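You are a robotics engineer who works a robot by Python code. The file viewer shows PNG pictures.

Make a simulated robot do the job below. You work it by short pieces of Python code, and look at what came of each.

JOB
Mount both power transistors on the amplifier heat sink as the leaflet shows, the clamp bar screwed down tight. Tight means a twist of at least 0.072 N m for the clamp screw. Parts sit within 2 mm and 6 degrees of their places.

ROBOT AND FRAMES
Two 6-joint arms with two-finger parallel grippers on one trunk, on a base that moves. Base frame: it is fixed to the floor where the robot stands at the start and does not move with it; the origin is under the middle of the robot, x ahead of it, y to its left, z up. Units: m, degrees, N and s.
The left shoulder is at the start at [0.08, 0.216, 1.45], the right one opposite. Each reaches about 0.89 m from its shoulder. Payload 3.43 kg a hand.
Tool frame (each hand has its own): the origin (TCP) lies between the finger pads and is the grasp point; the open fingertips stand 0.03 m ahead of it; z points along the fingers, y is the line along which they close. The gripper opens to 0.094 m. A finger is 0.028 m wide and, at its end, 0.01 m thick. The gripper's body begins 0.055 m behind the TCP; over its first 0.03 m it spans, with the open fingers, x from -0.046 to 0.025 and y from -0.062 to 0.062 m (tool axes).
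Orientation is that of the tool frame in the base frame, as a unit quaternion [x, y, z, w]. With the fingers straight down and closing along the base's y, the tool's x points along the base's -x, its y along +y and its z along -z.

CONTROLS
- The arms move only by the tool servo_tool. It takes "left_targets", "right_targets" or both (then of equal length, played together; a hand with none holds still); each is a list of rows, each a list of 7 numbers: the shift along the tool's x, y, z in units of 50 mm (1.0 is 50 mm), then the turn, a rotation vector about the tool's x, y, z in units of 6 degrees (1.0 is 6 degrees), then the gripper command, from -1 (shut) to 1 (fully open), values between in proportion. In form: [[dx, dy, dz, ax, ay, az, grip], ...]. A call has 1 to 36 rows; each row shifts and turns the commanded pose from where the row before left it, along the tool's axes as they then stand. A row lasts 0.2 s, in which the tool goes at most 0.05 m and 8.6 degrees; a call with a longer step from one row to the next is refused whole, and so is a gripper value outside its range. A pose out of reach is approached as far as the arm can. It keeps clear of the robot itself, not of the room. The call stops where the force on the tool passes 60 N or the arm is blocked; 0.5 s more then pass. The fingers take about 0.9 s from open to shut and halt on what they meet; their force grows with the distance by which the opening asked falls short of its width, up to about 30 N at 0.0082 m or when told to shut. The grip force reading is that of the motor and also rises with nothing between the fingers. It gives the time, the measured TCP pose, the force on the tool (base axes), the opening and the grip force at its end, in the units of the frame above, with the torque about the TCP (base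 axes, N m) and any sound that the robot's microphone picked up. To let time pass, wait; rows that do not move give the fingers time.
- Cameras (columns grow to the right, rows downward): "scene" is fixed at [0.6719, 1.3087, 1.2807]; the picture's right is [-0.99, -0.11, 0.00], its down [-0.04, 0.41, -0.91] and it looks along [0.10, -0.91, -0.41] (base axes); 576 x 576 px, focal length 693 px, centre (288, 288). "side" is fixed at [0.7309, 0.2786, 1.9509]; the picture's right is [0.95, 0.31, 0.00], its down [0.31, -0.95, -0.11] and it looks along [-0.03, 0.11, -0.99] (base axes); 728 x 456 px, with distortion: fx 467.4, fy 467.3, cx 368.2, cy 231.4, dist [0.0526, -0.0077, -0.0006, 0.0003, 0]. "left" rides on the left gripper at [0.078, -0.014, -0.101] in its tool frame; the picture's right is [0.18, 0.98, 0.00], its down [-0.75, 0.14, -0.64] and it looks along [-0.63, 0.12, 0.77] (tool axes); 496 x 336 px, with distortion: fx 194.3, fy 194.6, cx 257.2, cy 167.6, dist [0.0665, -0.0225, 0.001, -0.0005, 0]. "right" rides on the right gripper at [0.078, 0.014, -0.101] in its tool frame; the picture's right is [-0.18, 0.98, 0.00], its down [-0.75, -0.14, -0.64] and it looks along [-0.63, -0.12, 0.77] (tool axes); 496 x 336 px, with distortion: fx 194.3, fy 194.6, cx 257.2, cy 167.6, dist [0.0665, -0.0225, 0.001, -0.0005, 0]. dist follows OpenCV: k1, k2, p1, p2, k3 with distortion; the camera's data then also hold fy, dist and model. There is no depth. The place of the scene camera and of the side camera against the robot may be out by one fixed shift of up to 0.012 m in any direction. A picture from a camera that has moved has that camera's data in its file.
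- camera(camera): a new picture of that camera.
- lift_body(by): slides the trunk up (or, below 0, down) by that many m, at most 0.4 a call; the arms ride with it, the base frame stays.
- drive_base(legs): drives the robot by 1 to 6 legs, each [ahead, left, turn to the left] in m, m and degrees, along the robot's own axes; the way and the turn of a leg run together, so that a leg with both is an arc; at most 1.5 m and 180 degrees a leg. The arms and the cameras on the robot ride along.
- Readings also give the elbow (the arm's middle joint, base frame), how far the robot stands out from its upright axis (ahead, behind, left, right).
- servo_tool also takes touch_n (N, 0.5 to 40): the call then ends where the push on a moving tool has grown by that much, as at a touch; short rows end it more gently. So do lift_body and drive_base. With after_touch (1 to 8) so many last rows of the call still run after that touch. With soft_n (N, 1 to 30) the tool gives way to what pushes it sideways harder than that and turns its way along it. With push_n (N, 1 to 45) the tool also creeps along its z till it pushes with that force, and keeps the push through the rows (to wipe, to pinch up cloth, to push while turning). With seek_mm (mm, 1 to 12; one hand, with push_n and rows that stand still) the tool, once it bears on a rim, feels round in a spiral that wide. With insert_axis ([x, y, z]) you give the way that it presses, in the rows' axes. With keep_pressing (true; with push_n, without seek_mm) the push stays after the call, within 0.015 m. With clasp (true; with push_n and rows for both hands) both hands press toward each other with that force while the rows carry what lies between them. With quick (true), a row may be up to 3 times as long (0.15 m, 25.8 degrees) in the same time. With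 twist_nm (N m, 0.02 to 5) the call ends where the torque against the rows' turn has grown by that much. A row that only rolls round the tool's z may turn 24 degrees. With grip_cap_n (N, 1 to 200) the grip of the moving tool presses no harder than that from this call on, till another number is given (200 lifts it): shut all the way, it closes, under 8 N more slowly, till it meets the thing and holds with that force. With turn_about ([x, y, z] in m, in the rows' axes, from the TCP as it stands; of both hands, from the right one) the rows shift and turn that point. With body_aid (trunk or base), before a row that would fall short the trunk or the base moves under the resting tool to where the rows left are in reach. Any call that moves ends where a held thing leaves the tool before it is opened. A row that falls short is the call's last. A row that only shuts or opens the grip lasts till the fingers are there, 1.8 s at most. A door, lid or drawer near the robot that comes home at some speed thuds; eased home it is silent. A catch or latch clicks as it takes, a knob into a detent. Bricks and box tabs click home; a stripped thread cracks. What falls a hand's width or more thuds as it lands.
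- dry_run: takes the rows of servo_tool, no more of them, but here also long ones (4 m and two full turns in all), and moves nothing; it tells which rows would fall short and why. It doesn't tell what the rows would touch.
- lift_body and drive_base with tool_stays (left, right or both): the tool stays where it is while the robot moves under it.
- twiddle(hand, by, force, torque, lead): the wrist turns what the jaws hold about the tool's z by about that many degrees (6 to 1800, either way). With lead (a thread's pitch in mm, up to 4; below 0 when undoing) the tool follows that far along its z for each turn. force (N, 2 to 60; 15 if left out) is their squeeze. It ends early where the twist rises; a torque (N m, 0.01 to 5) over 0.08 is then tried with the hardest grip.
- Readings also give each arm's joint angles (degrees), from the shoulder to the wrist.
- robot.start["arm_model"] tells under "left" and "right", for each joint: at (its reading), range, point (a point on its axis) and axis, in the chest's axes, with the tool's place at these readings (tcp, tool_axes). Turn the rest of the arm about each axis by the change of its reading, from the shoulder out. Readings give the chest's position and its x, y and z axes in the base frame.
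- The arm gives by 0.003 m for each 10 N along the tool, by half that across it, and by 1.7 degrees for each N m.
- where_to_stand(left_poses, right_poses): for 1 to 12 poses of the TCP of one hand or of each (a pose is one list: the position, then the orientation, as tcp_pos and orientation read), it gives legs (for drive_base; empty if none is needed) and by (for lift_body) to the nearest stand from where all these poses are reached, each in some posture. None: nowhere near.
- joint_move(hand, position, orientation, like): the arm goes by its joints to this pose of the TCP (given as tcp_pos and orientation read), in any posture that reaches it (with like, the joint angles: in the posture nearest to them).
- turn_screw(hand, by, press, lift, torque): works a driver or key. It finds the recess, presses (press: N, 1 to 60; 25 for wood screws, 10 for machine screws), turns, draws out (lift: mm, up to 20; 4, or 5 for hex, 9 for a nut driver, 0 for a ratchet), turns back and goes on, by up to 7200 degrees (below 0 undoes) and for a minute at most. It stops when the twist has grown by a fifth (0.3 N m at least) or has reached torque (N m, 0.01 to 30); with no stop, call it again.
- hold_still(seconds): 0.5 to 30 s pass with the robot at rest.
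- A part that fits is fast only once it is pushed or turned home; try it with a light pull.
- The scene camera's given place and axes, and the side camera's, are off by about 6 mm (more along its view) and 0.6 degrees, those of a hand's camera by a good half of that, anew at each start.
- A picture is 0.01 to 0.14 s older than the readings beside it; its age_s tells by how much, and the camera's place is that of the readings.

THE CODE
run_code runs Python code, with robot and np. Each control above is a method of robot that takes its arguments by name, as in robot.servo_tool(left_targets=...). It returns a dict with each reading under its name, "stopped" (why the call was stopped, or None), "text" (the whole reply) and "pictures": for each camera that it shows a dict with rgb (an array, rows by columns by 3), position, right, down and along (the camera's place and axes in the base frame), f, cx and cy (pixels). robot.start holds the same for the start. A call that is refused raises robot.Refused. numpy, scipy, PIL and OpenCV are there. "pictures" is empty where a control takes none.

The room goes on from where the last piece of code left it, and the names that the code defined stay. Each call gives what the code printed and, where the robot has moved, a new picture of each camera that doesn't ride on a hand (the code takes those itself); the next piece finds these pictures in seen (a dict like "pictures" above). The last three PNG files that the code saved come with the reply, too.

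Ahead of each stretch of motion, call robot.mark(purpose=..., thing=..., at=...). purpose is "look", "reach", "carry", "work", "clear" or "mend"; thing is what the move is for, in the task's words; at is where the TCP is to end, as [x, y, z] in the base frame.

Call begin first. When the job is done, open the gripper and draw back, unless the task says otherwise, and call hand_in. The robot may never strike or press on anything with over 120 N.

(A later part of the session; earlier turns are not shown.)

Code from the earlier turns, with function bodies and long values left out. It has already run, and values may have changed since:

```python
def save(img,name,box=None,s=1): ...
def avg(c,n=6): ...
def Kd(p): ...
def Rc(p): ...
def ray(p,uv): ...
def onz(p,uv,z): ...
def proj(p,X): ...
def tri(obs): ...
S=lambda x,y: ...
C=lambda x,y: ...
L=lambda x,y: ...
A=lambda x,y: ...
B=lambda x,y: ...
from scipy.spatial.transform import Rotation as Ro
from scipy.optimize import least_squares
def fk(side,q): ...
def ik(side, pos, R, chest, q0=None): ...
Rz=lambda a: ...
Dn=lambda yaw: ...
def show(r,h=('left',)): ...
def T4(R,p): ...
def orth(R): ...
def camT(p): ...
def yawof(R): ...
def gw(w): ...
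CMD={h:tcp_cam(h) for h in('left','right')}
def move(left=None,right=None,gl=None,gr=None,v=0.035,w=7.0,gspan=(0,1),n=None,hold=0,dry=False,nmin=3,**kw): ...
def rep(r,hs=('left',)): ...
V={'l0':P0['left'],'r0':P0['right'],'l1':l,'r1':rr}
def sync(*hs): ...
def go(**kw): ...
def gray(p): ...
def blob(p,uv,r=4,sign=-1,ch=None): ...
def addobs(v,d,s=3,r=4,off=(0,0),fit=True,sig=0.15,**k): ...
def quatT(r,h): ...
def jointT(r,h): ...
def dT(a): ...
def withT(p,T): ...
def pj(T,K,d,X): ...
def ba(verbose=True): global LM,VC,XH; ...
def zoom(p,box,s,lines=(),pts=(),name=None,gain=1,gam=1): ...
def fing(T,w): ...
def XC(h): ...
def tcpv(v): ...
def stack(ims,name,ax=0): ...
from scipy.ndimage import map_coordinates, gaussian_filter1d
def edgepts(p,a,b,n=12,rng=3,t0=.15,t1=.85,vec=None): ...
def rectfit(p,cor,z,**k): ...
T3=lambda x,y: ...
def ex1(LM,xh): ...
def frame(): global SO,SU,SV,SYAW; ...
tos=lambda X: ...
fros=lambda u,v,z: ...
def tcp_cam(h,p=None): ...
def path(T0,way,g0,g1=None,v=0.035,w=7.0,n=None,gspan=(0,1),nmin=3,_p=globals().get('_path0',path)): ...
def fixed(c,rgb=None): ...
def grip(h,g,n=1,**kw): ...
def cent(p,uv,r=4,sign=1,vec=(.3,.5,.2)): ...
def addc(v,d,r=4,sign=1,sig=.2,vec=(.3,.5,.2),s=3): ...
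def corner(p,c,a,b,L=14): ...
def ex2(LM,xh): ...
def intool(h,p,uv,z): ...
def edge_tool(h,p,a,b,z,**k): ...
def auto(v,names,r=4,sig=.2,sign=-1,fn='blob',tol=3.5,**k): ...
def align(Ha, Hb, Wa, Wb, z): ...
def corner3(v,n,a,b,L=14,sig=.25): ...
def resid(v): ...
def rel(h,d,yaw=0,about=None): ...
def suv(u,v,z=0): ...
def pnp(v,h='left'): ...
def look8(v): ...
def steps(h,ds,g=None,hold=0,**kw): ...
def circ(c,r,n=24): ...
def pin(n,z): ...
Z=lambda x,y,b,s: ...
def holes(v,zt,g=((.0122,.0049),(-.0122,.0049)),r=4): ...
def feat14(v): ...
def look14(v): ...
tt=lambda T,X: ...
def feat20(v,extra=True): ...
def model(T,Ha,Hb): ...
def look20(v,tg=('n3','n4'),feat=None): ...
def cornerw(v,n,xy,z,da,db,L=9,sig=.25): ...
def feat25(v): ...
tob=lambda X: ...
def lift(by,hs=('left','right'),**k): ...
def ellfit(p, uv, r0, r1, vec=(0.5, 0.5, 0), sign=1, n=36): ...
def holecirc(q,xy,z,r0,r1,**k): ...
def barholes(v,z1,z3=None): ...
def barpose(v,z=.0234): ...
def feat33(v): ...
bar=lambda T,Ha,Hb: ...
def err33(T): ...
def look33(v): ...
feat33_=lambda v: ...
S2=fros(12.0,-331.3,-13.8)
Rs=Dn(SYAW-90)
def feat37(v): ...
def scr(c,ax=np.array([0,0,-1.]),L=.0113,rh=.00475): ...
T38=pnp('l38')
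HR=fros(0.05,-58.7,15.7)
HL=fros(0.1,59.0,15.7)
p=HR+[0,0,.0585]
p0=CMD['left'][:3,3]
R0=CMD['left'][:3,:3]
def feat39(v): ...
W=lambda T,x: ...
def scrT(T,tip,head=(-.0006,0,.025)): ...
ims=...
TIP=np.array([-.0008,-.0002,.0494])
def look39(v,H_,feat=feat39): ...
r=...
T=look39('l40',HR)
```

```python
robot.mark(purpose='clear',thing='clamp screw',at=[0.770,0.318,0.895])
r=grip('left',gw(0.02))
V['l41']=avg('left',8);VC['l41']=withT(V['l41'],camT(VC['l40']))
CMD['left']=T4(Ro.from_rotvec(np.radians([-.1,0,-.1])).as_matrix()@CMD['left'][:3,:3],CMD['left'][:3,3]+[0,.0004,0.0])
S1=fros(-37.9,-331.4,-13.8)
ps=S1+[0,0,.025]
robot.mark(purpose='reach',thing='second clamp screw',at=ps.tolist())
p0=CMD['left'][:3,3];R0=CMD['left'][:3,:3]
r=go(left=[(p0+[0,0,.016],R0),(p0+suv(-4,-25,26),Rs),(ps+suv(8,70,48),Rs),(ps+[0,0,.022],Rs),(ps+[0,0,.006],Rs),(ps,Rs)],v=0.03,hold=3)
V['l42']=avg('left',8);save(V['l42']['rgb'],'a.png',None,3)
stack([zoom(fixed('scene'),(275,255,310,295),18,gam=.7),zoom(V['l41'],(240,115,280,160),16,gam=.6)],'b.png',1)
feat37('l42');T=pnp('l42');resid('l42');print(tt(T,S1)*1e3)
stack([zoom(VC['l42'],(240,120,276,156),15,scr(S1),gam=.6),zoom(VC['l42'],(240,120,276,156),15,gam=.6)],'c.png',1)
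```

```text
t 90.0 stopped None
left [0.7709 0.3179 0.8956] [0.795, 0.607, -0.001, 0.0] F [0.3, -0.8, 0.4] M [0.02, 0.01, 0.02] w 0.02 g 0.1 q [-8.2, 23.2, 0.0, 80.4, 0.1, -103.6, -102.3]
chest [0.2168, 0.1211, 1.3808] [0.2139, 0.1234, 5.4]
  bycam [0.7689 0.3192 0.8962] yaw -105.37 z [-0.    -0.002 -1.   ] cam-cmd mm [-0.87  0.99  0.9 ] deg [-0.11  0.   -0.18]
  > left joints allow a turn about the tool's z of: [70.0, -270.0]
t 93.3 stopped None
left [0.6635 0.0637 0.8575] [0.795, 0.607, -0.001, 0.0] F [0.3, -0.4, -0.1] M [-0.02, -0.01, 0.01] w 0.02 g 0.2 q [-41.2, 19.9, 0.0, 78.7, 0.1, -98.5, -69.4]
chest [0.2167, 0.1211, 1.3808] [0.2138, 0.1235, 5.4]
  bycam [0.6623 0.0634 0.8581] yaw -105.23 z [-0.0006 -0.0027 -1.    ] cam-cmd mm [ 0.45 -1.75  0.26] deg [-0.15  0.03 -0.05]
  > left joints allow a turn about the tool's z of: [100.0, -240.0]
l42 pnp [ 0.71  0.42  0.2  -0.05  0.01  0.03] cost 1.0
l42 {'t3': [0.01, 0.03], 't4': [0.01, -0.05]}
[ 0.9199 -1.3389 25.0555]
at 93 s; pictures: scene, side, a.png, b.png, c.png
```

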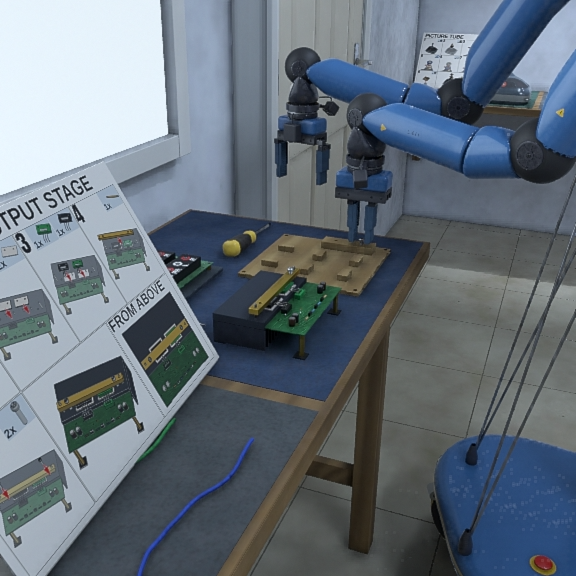

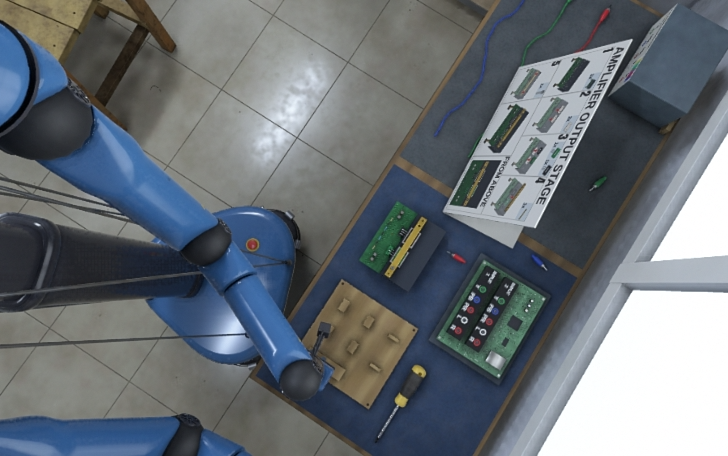

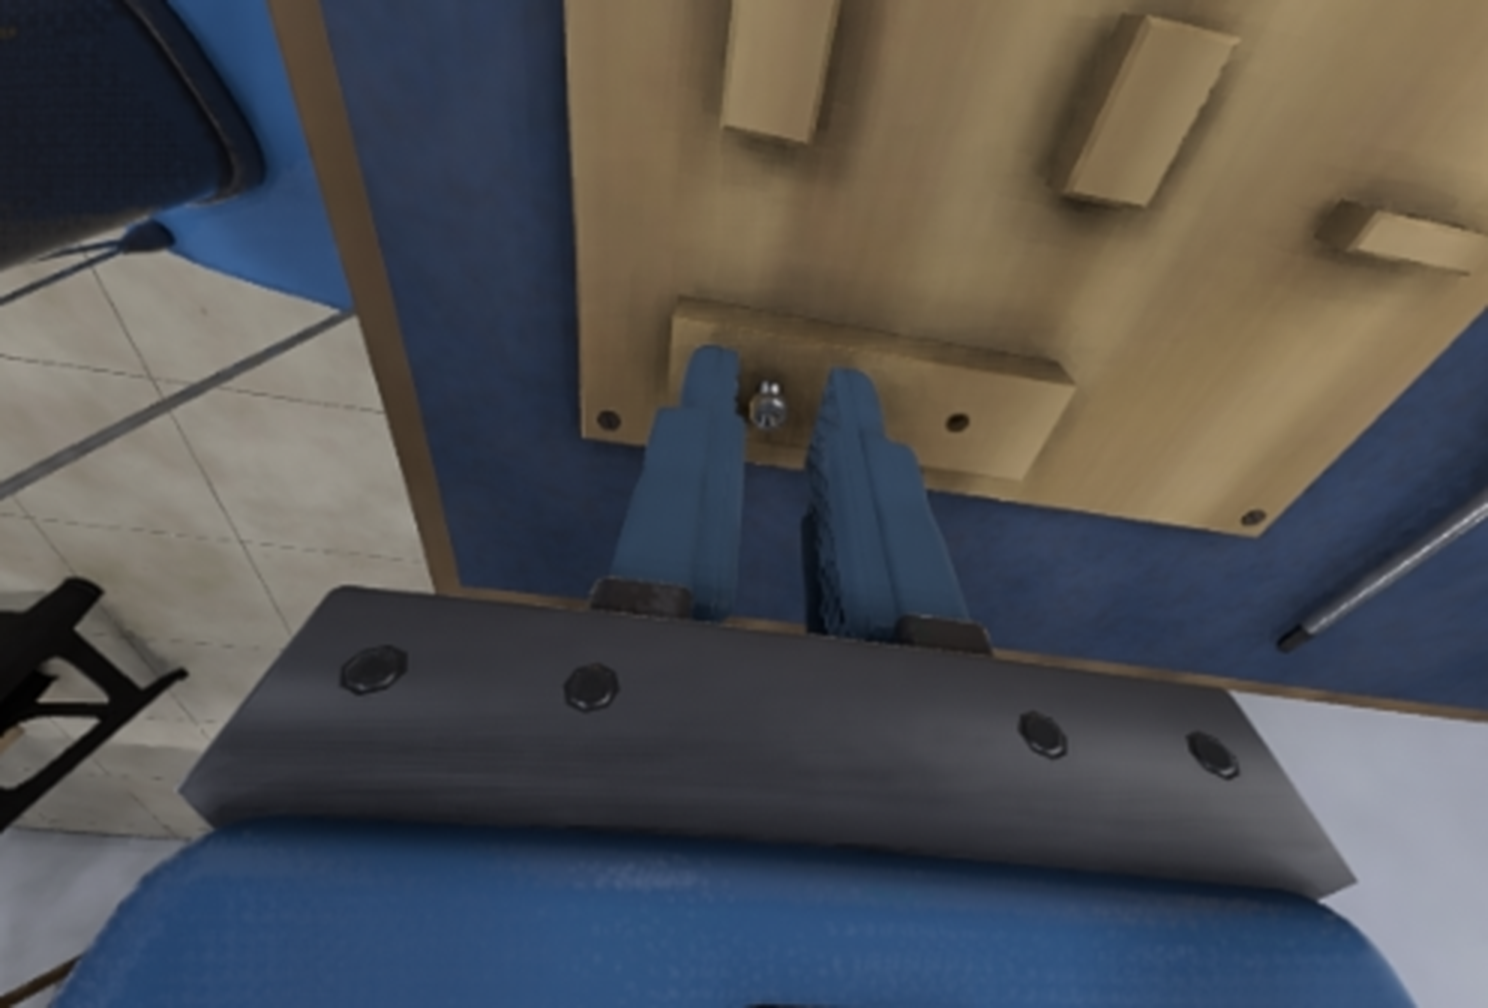

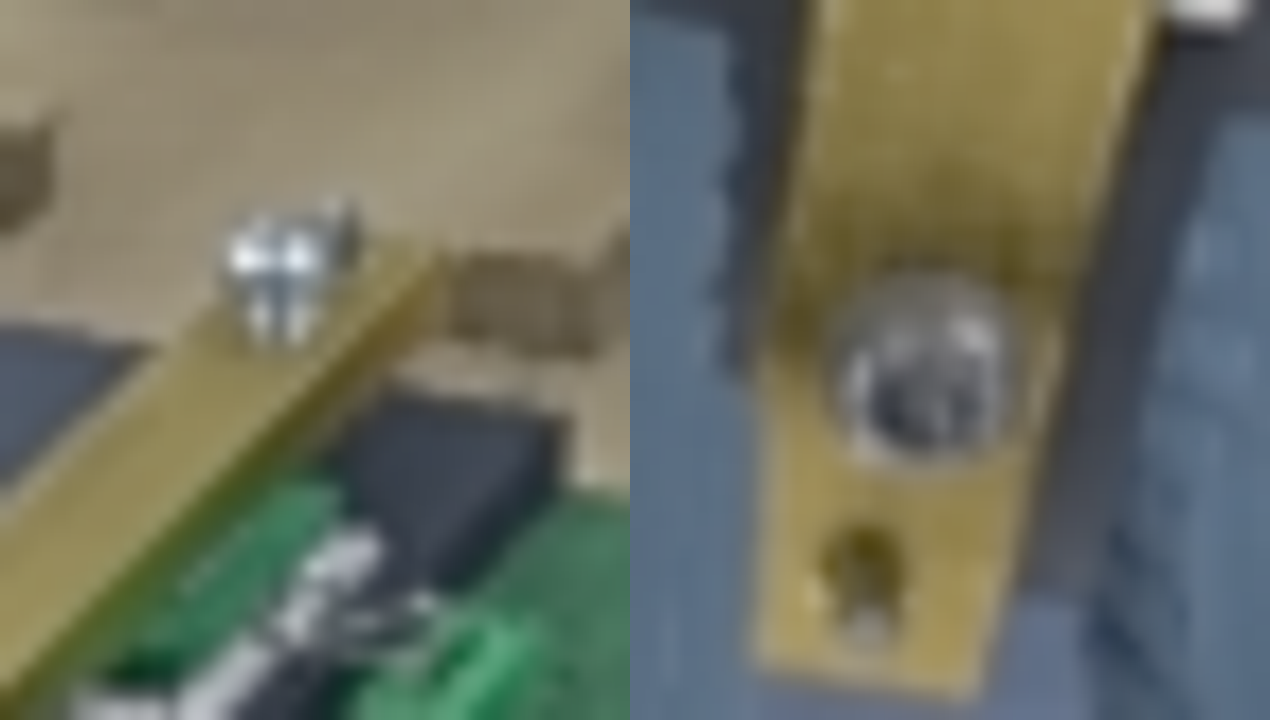

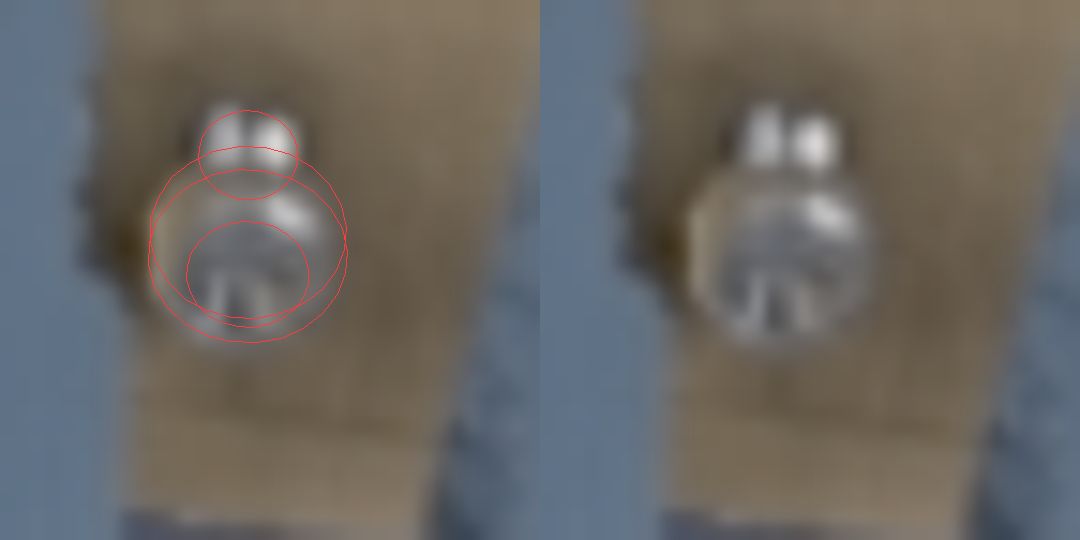

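```python
r=steps('left',[T[:3,:3]@np.array([.0007,-.0013,0])],hold=1)
r=grip('left',-1,grip_cap_n=25)
V['l43']=avg('left',8);feat37('l43');T43=pnp('l43');print(tt(T43,S1)*1e3)
CMD['left'][:3,3]+=.6*(T43[:3,3]-CMD['left'][:3,3])
p=HL+[0,0,.057]
robot.mark(purpose='carry',thing='second clamp screw',at=p.tolist())
p0=CMD['left'][:3,3];R0=CMD['left'][:3,:3]
if r['left_gripper_width']>0.006:
    r=go(left=[(p0+[0,0,.012],R0),(p0+[0,0,.03],R0),(p0+suv(8,80,62),Rs),(p+suv(-3,-110,14),Rs),(p+suv(0,-25,11),Rs),(p+[0,0,.004],Rs),(p,Rs)],v=0.03,hold=3)
V['l44']=avg('left',8);save(V['l44']['rgb'],'a.png',None,3)
```

```text
t 93.8 stopped None
left [0.6615 0.0643 0.8565] [0.795, 0.607, -0.001, 0.0] F [-0.1, -0.5, -0.3] M [-0.02, -0.01, 0.03] w 0.02 g 0.0 q [-41.2, 19.6, 0.0, 79.0, 0.1, -98.5, -69.4]
chest [0.2167, 0.121, 1.3808] [0.2138, 0.1235, 5.4]
  bycam [0.6629 0.0657 0.8588] yaw -105.18 z [-0.0009 -0.0031 -1.    ] cam-cmd mm [ 2.15 -0.51  0.9 ] deg [-0.18  0.05  0.  ]
  > left joints allow a turn about the tool's z of: [100.0, -240.0]
t 95.2 stopped None
left [0.6615 0.0642 0.8564] [0.795, 0.607, -0.001, 0.0] F [0.1, -0.6, 0.2] M [-0.01, 0.01, 0.03] w 0.0081 g 23.1 q [-41.2, 19.7, 0.0, 78.9, 0.1, -98.5, -69.4]
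chest [0.2168, 0.1211, 1.3808] [0.2138, 0.1235, 5.4]
  bycam [0.663  0.0655 0.8585] yaw -105.17 z [-0.0015 -0.0029 -1.    ] cam-cmd mm [ 2.21 -0.7   0.69] deg [-0.17  0.09  0.01]
  > left joints allow a turn about the tool's z of: [100.0, -240.0]
l43 pnp [-0.63 -0.83  0.95  0.01 -0.    0.13] cost 2.8
[ 0.1076 -0.1637 24.7456]
t 99.3 stopped None
left [0.8004 0.4322 0.9203] [0.795, 0.607, -0.001, 0.0] F [0.5, 0.1, -0.6] M [0.01, -0.01, 0.03] w 0.0081 g 22.3 q [4.3, 30.4, 0.0, 73.1, 0.1, -103.6, -114.8]
chest [0.2169, 0.1212, 1.3808] [0.2138, 0.1234, 5.4]
  bycam [0.8005 0.4337 0.9201] yaw -105.21 z [ 0.0006  0.0002 -1.    ] cam-cmd mm [-0.22  1.72  0.73] deg [ 0.01 -0.03 -0.03]
  > left joints allow a turn about the tool's z of: [50.0, -280.0]
at 99 s; pictures: scene, side, a.png
```

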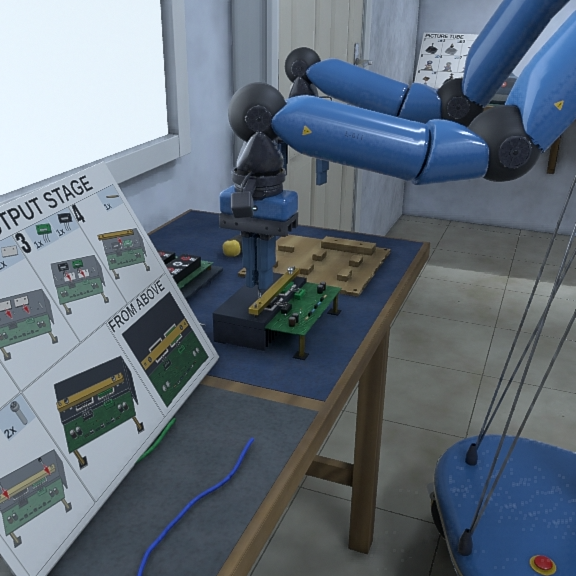

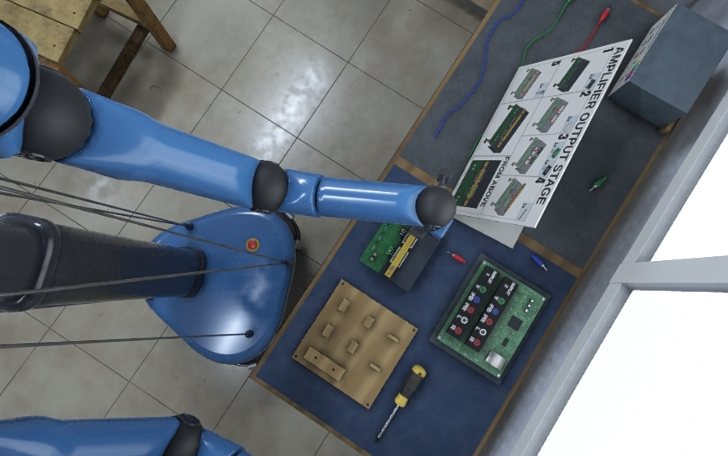

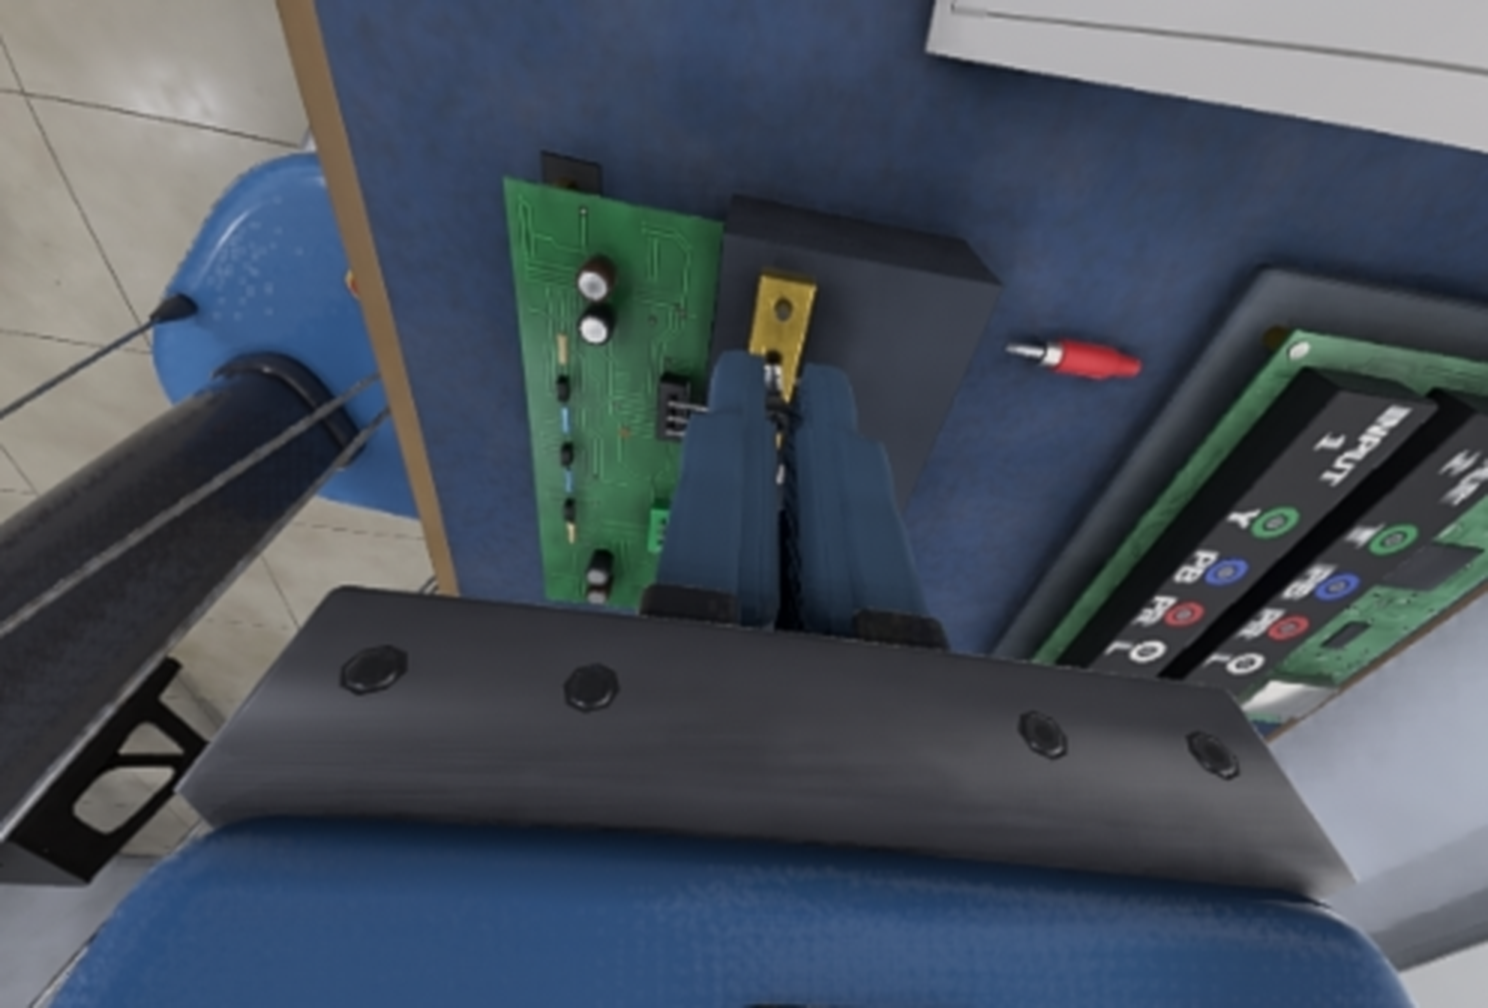

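```python
def feat44(v):
    auto(v,['r1'],r=7,sign=1,fn='cent',vec=(.5,0,.5),sig=.4);auto(v,['r2','r3','r4'],r=6,sign=1,fn='cent',vec=(.5,0,.5),sig=.4);auto(v,['cu'],r=3,sign=1,fn='cent',vec=(1,-.6,0),sig=.3)
    corner3(v,'pcbNL',-SV*.01,SU*.01,sig=.2);auto(v,['jb'],r=10,sign=1,fn='cent',vec=(-.5,-.5,1),sig=.3);auto(v,['jr'],r=10,sign=1,fn='cent',vec=(1,-.5,-.5),sig=.3)
for it in range(2): feat44('l44');T=pnp('l44')
resid('l44');print(tos(T[:3,3]),'hole in tool',tt(T,HL)*1e3,T[:3,2])
TIP=np.array([0,-.0002,.0492])
stack([zoom(VC['l44'],(246,112,272,146),22,scrT(T,TIP,(.0001,0,.0248))+[circ(HL,.0027)],gam=.6),zoom(VC['l44'],(246,112,272,146),22,gam=.6),zoom(VC['l39'],(246,112,272,146),22,gam=.6)],'a.png',1)
sc_=fixed('scene');c=proj(sc_,HL)[0].astype(int);bx=(c[0]-12,c[1]-20,c[0]+12,c[1]+14)
stack([zoom(sc_,bx,22,scrT(T,TIP)+[circ(HL,.0027)],gam=.8),zoom(sc_,bx,22,gam=.8)],'b.png',1)
```

```text
corner far [-1.0562 -1.1401]
l44 pnp [-0.62  0.99 -0.45  0.04 -0.04  0.04] cost 15.0
l44 pnp [-0.65  0.98 -0.45  0.04 -0.04  0.04] cost 14.7
l44 {'r1': [0.08, -0.44], 'r2': [0.47, 0.52], 'r3': [1.89, 1.23], 'r4': [-0.01, 0.45], 'cu': [0.02, -0.02], 'pcbNL': [-0.1, -0.16], 'jb': [-0.21, 0.08], 'jr': [-0.12, 0.01]}
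[ 0.4146 59.9522 73.8743] hole in tool [-0.9324 -0.3036 58.1747] [-0.0003 -0.0003 -1.    ]
at 99 s; pictures: a.png, b.png
```

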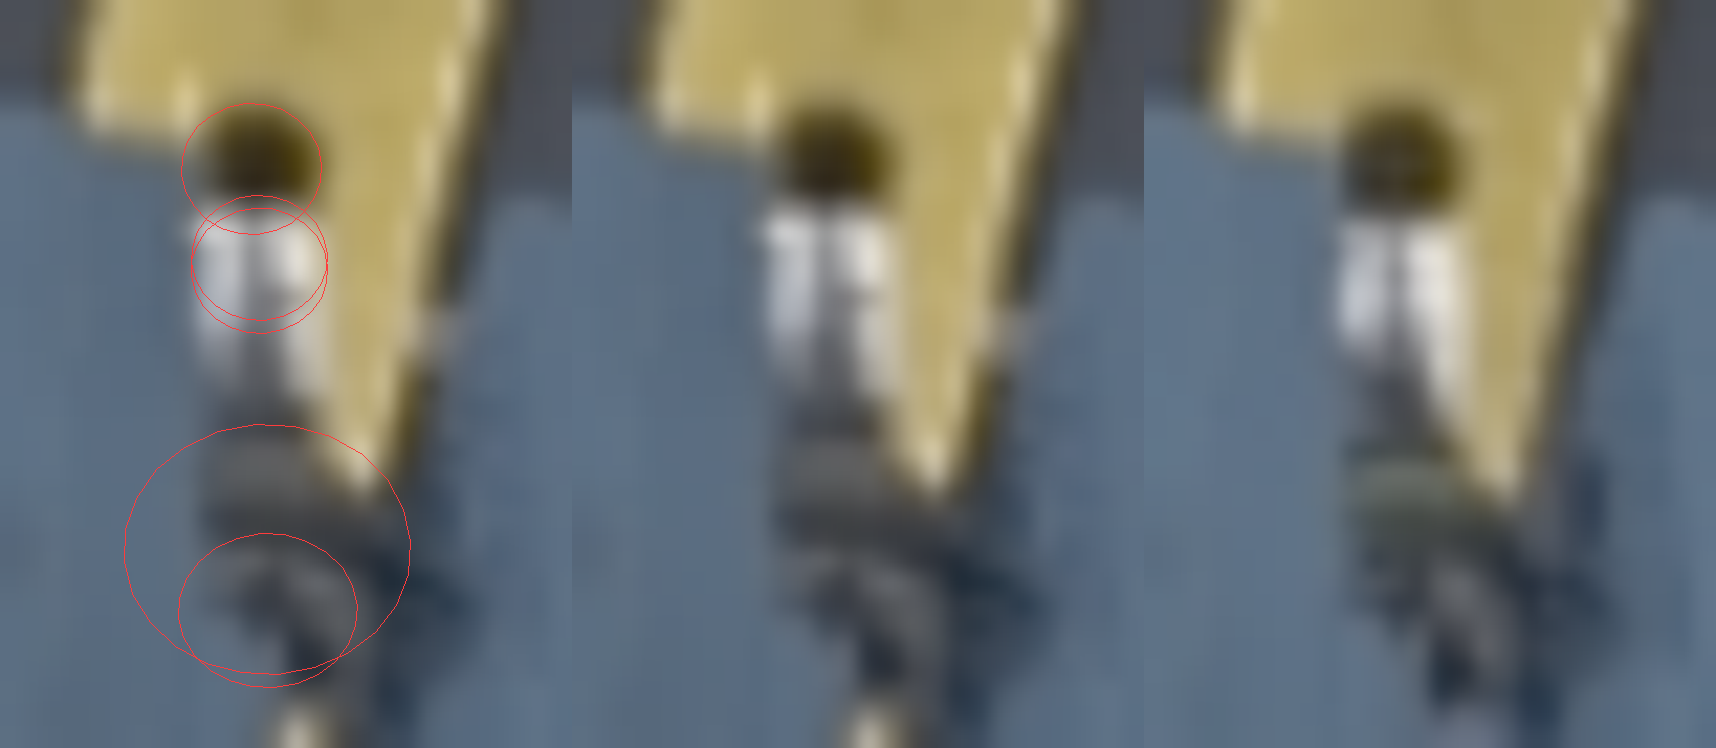

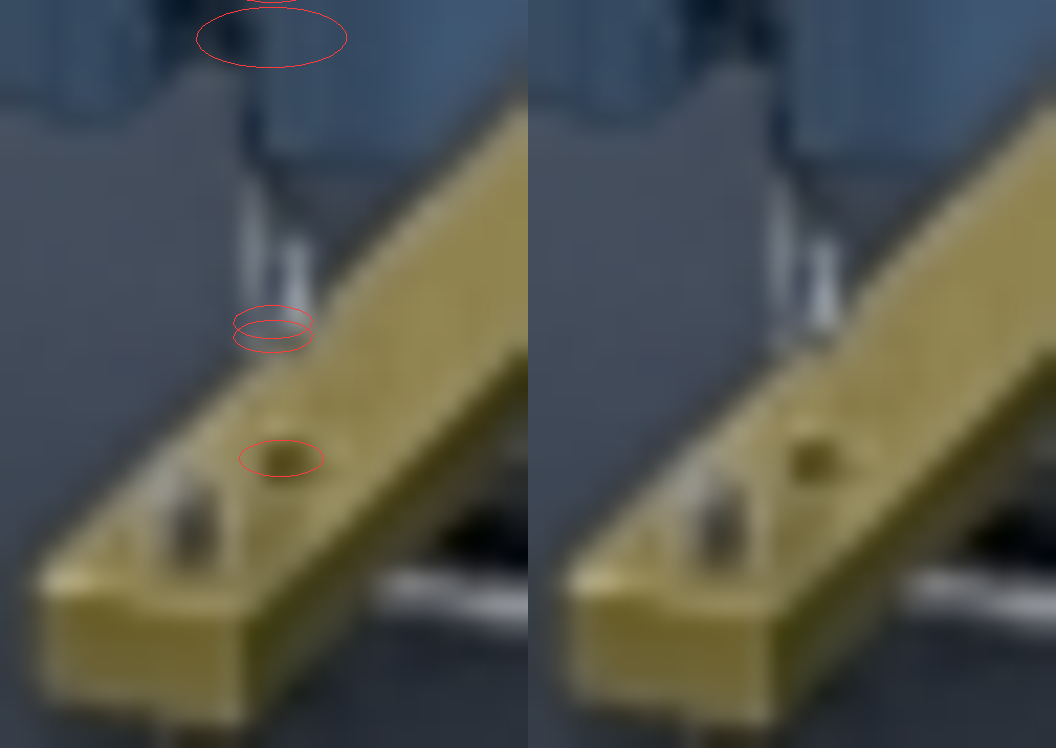

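```python
TIP=np.array([-.0002,-.0002,.0492])
r=steps('left',[suv(0,-.7,-2),suv(0,0,-2),suv(0,0,-2),suv(0,0,-1.5),suv(0,0,-1),suv(0,0,-1),suv(0,0,-1),suv(0,0,-1.5)]+[suv(0,0,-2)]*5+[suv(0,0,-1.2)]*3,touch_n=3,hold=2)
T=look39('l45',HL,feat44)
```

```text
t 103.2 stopped stopped in row 17 (left hand): the force on the tool changed by as much as was asked; the commanded pose now lies on the row's line, as far along as the tool got
left [0.8002 0.4313 0.8944] [0.795, 0.607, -0.001, 0.0] F [0.9, 0.1, 0.1] M [0.07, -0.01, 0.01] w 0.0081 g 22.8 q [4.2, 29.8, 0.0, 69.7, 0.1, -99.5, -114.8]
chest [0.2169, 0.1212, 1.3808] [0.2139, 0.1235, 5.4]
  bycam [0.7982 0.4311 0.8952] yaw -105.22 z [-0.0009 -0.0007 -1.    ] cam-cmd mm [-2.39 -0.19  1.41] deg [-0.04  0.05 -0.03]
  > left joints allow a turn about the tool's z of: [50.0, -280.0]
  > stopped in row 17 (left hand): the force on the tool changed by as much as was asked; the commanded pose now lies on the row's line, as far along as the tool got
far l45 r1 [ 8.7557 -4.3423]
corner far [-0.3906  1.5718]
l45 pnp [ 1.15  0.9   0.03 -0.11  0.1  -0.07] cost 21.4
corner far [-1.5054  1.1118]
l45 pnp [ 1.67  2.01  0.13 -0.02  0.01  0.18] cost 11.4
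tip - hole [ -0.46  -0.08 -16.52]
at 103 s; pictures: scene, side, a.png
```

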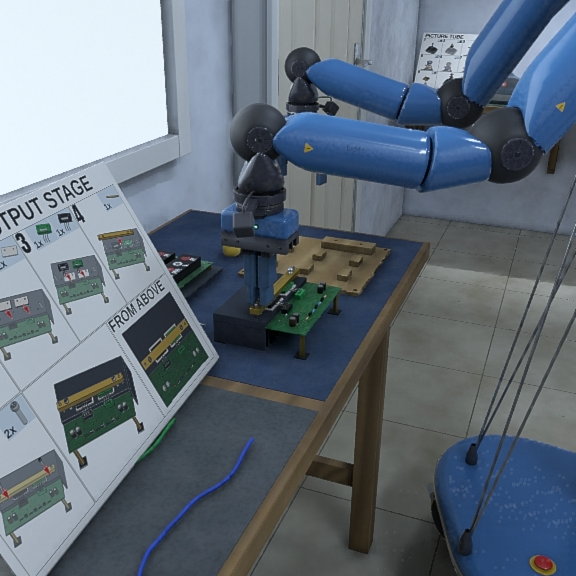

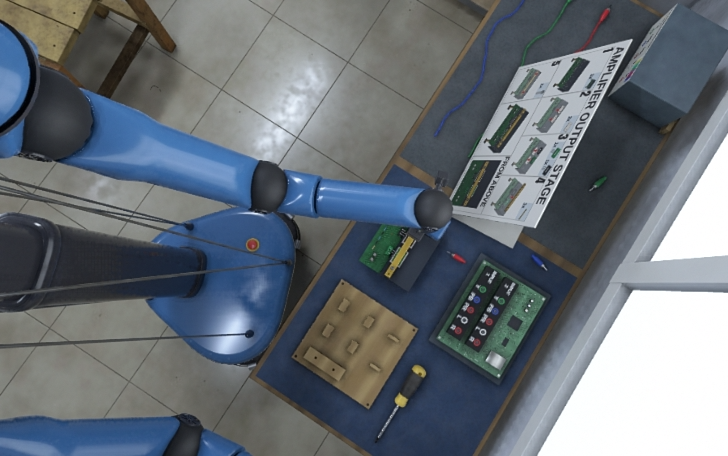

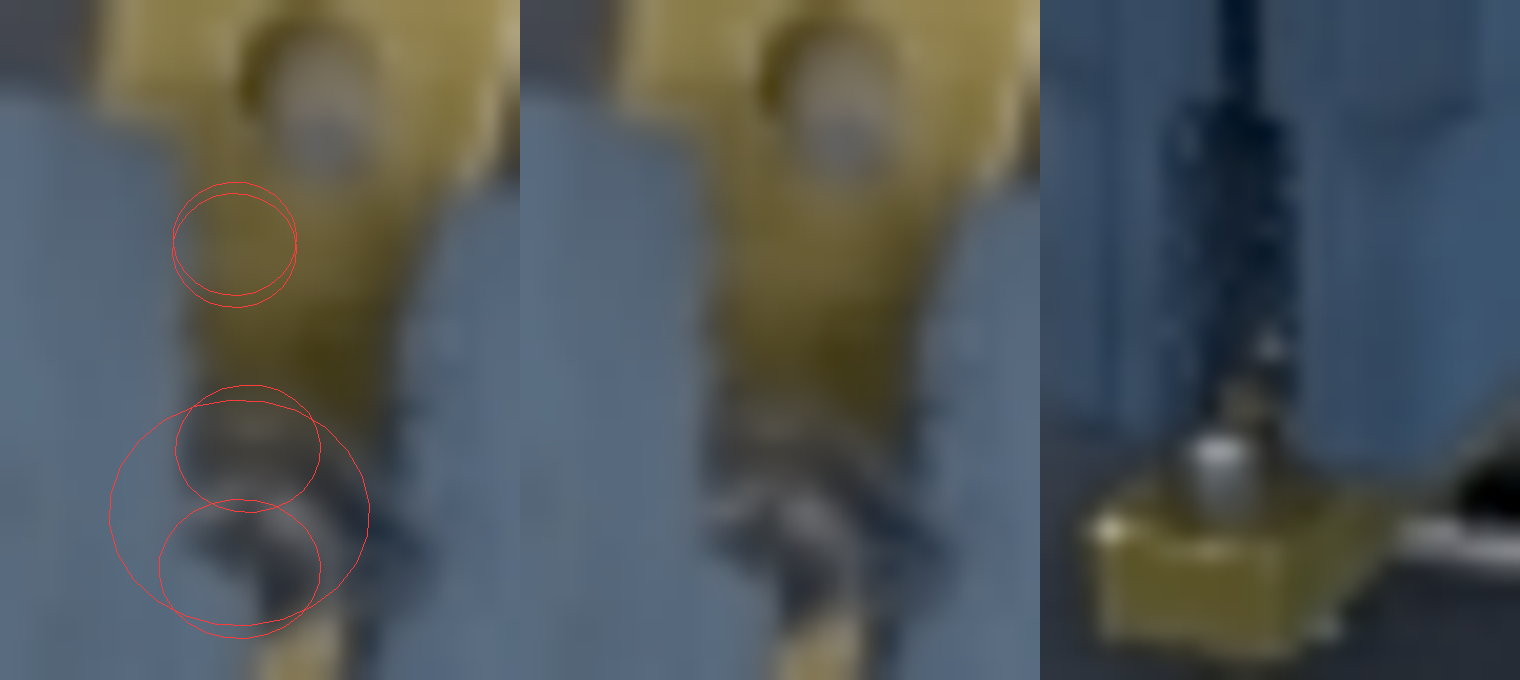

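```python
robot.mark(purpose='clear',thing='second clamp screw',at=[0.80,0.431,0.895])
r=grip('left',gw(0.02))
V['l46']=avg('left',8)
tipw,e=tri([(VC['l37'],T3(1164,636)),(VC['l42'],T3(1280,648)),(VC['l18'],T3(119,657)),(VC['r1'],T3(513,229)),(VC['r2'],T3(559,201)),(VC['r3'],T3(785,421))]);print(tipw,tos(tipw),e)
stack([zoom(VC['l31'],(310,95,430,220),7,gam=.8),zoom(VC['l37'],(376,80,496,220),6,gam=.8)],'a.png',1)
stack([zoom(VC['r1'],(160,60,300,115),10,gam=.8),zoom(VC['l20'],(0,180,140,235),10,gam=.8)],'b.png',0)
```

```text
t 103.9 stopped None
left [0.8014 0.431  0.8951] [0.795, 0.607, -0.001, 0.0] F [-1.0, -0.6, -0.9] M [-0.01, 0.02, 0.01] w 0.0198 g 0.1 q [4.2, 29.8, 0.0, 69.7, 0.1, -99.6, -114.8]
chest [0.2167, 0.1211, 1.3808] [0.2138, 0.1235, 5.4]
  bycam [0.8003 0.4308 0.8962] yaw -105.31 z [-0.0002 -0.002  -1.    ] cam-cmd mm [-0.24 -0.52  2.4 ] deg [-0.11  0.01 -0.12]
  > left joints allow a turn about the tool's z of: [50.0, -280.0]
[ 0.853  -0.0766  0.8063] [ 183.7038 -418.212   -40.3747] [[-0.3, 0.4], [-0.2, 0.6], [0.3, 0.2], [0.6, -0.5], [0.3, 0.2], [-0.5, -0.2]]
at 104 s; pictures: scene, side, a.png, b.png
```

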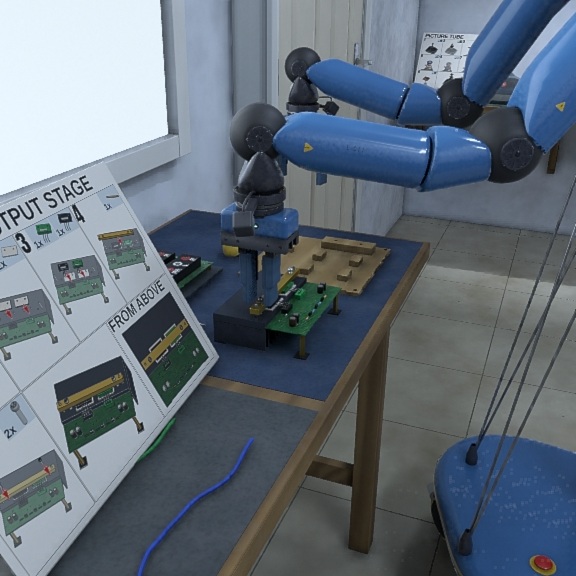

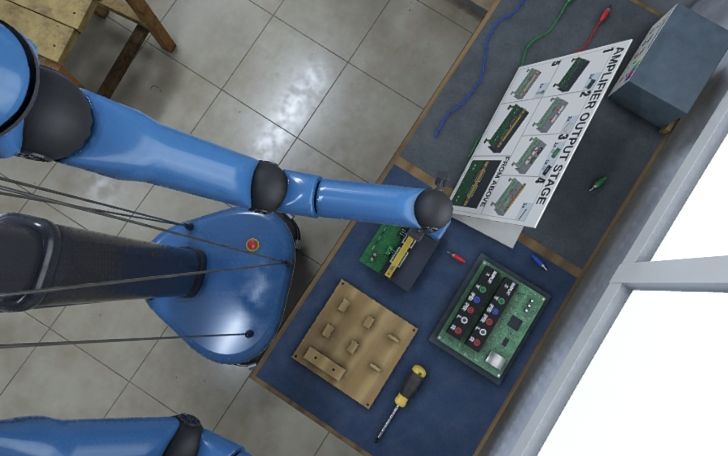

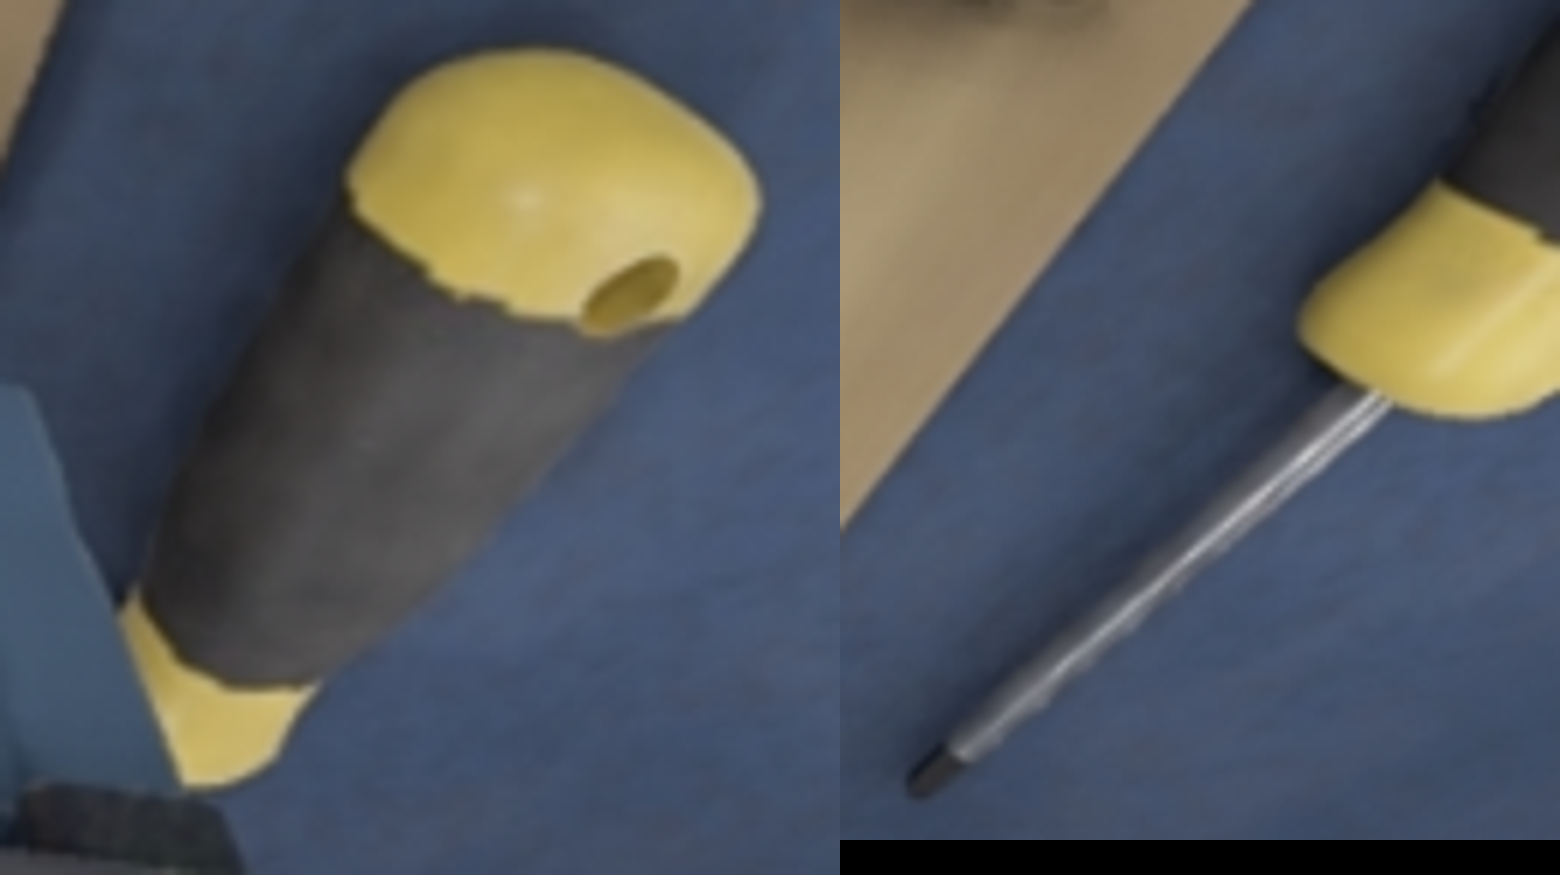

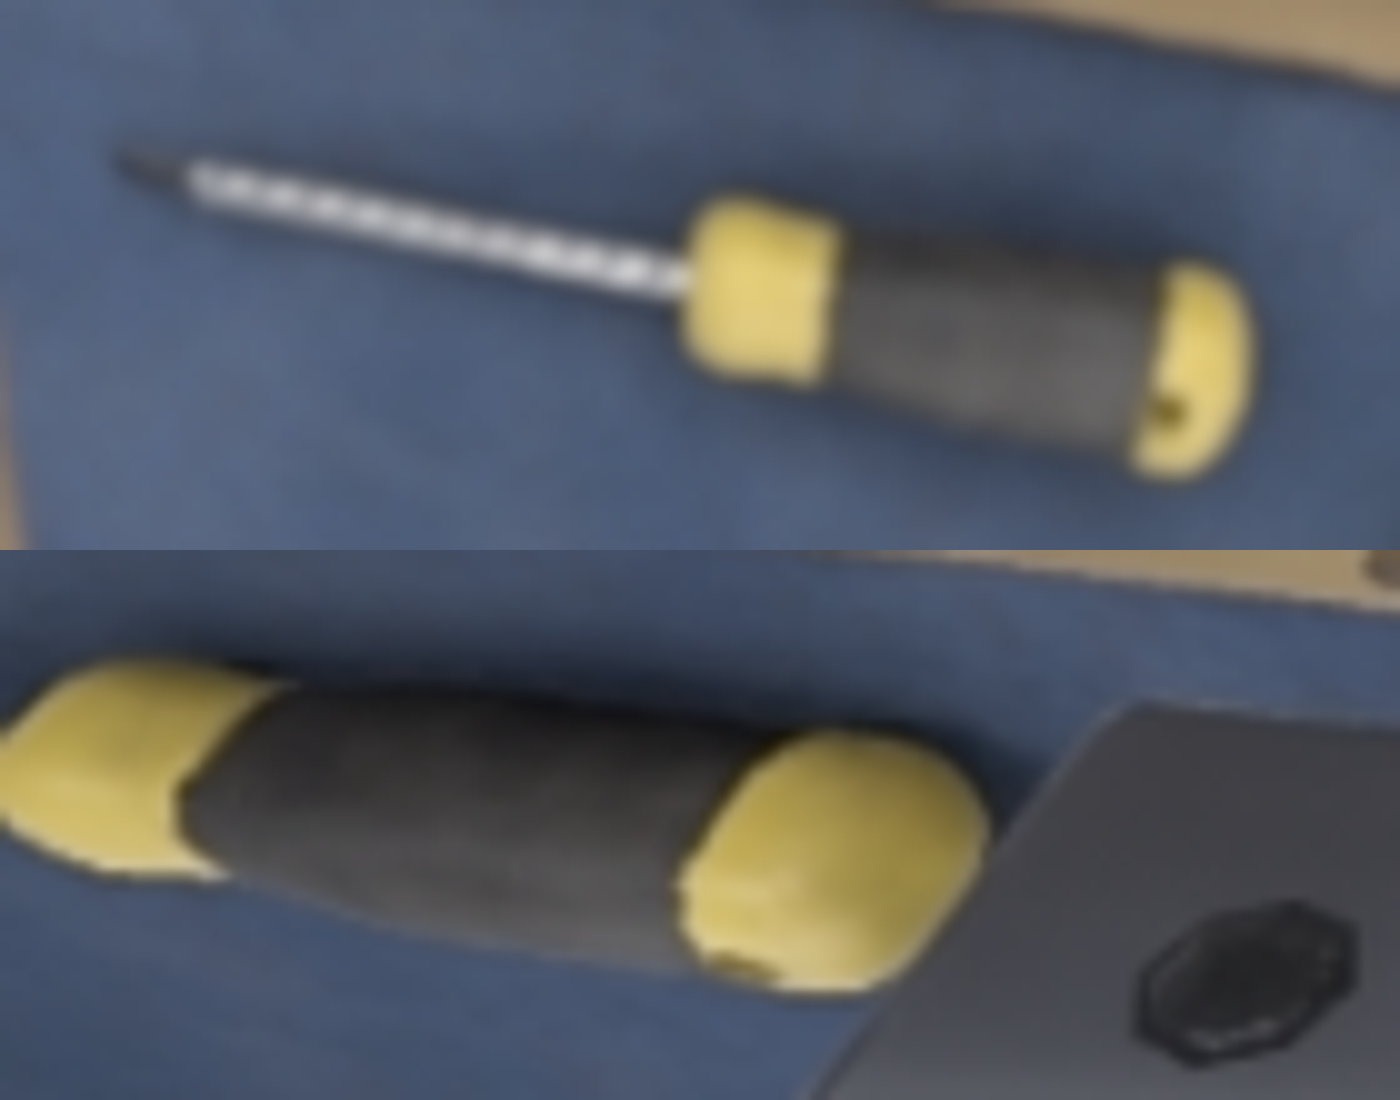

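```python
def mids(p,a,b,hw,n=10,rng=2.5):
    a=np.array(T3(*a));b=np.array(T3(*b));d=(b-a)/np.linalg.norm(b-a);nn=np.array([-d[1],d[0]]);out=[]
    I=np.asarray(p['rgb'],float);s=np.arange(-hw,hw+.01,.1)
    for t in np.linspace(.1,.9,n):
        c=a+(b-a)*t;pr=np.array([map_coordinates(I[...,k],[c[1]+s*nn[1],c[0]+s*nn[0]],order=1) for k in range(3)])
        m=pr[0]/(pr[2]+1);m=np.clip((m-np.median(np.r_[m[:8],m[-8:]]))/.25,0,1);m[m<.3]=0;out.append(c+nn*(m@s)/m.sum())
    return out
SH={'l37':((1190,617),(1395,442),7),'l42':((1312,627),(1484,503),7),'l18':((165,664),(258,675),6),'r1':((540,234),(682,263),5),'r2':((585,212),(730,264),5),'r3':((798,447),(848,540),5),'l12':((1262,722),(1392,648),6)}
rays_=[(np.array(VC[v]['position']),ray(VC[v],u)) for v,(a,b,hw) in SH.items() for u in mids(VC[v],a,b,hw)]
def line_res(x):
    p0=np.array([x[0],-.07,x[1]]);d=np.array([x[2],1,x[3]]);d/=np.linalg.norm(d)
    return [(o-p0)@np.cross(d,r_)/np.linalg.norm(np.cross(d,r_))*1e3 for o,r_ in rays_]
s=least_squares(line_res,[.855,.807,.25,.05],loss='soft_l1',f_scale=.3);print(s.x,np.round(s.fun.reshape(-1,10).mean(1),2))
DA=np.array([s.x[2],1,s.x[3]]);DA/=np.linalg.norm(DA);p0_=np.array([s.x[0],-.07,s.x[1]]);DT=p0_+DA*((tipw-p0_)@DA);print(DT,DA,np.degrees(np.arcsin(DA[2])),np.degrees(np.arctan2(-DA[0],DA[1])))
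def along(v,uv):
    o=np.array(VC[v]['position']);r_=ray(VC[v],uv);t=np.linalg.lstsq(np.c_[DA,-r_],o-DT,rcond=None)[0];n=np.cross(DA,r_);return round(t[0]*1e3,1),round((o-DT)@n/np.linalg.norm(n)*1e3,1)
for nm,xy in dict(front=(688,280),butt=(1255,365),n1=(735,200),n2=(725,377),w1=(840,228),w2=(822,383),m1=(1000,232),m2=(985,432),e1=(1175,263),e2=(1140,470)).items(): print(nm,along('r1',Z(*xy,(160,60),10)))
for nm,xy in dict(n1=(150,110),n2=(130,327),w1=(290,138),w2=(235,330),m1=(480,135),m2=(440,385),e1=(840,180),e2=(800,442)).items(): print(nm,along('l20',Z(*xy,(0,180),10)))
for nm,xy in dict(e1=(346,185),e2=(760,215),e3=(690,318),m1=(215,420),m2=(480,540),w1=(140,595),w2=(322,682)).items(): print(nm,along('l31',Z(*xy,(310,95),7)))
print('table',tri([(VC['l37'],T3(316,574)),(VC['l42'],T3(459,586)),(VC['l31'],T3(158,693)),(VC['l30'],T3(195,650))]))
```

```text
[0.8556 0.8061 0.2679 0.0591] [ 0.04 -0.08 -0.04  0.15 -0.16  0.01  0.08]
[ 0.8537 -0.0768  0.8057] [0.2583 0.9644 0.057 ] 3.2683250953061513 -14.995876333562627
front (np.float64(100.5), np.float64(0.0))
butt (np.float64(205.8), np.float64(4.3))
n1 (np.float64(107.4), np.float64(14.6))
n2 (np.float64(109.3), np.float64(-15.0))
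w1 (np.float64(126.5), np.float64(13.5))
w2 (np.float64(127.1), np.float64(-12.8))
m1 (np.float64(155.1), np.float64(18.0))
m2 (np.float64(158.4), np.float64(-15.9))
e1 (np.float64(187.4), np.float64(18.5))
e2 (np.float64(188.5), np.float64(-17.4))
n1 (np.float64(103.0), np.float64(13.3))
n2 (np.float64(113.7), np.float64(-13.0))
w1 (np.float64(120.2), np.float64(12.5))
w2 (np.float64(125.2), np.float64(-11.6))
m1 (np.float64(141.5), np.float64(16.3))
m2 (np.float64(150.8), np.float64(-14.7))
e1 (np.float64(184.9), np.float64(17.2))
e2 (np.float64(193.7), np.float64(-15.8))
e1 (np.float64(185.4), np.float64(16.9))
e2 (np.float64(198.2), np.float64(-15.7))
e3 (np.float64(187.3), np.float64(-17.0))
m1 (np.float64(152.4), np.float64(15.7))
m2 (np.float64(155.1), np.float64(-15.7))
w1 (np.float64(122.2), np.float64(12.1))
w2 (np.float64(125.7), np.float64(-12.5))
table (array([ 0.5359, -0.0211,  0.799 ]), [[0.1, 0.2], [-0.1, -0.2], [-0.1, 0.3], [0.1, -0.2]])
at 104 s; pictures: none, as the robot has not moved
```

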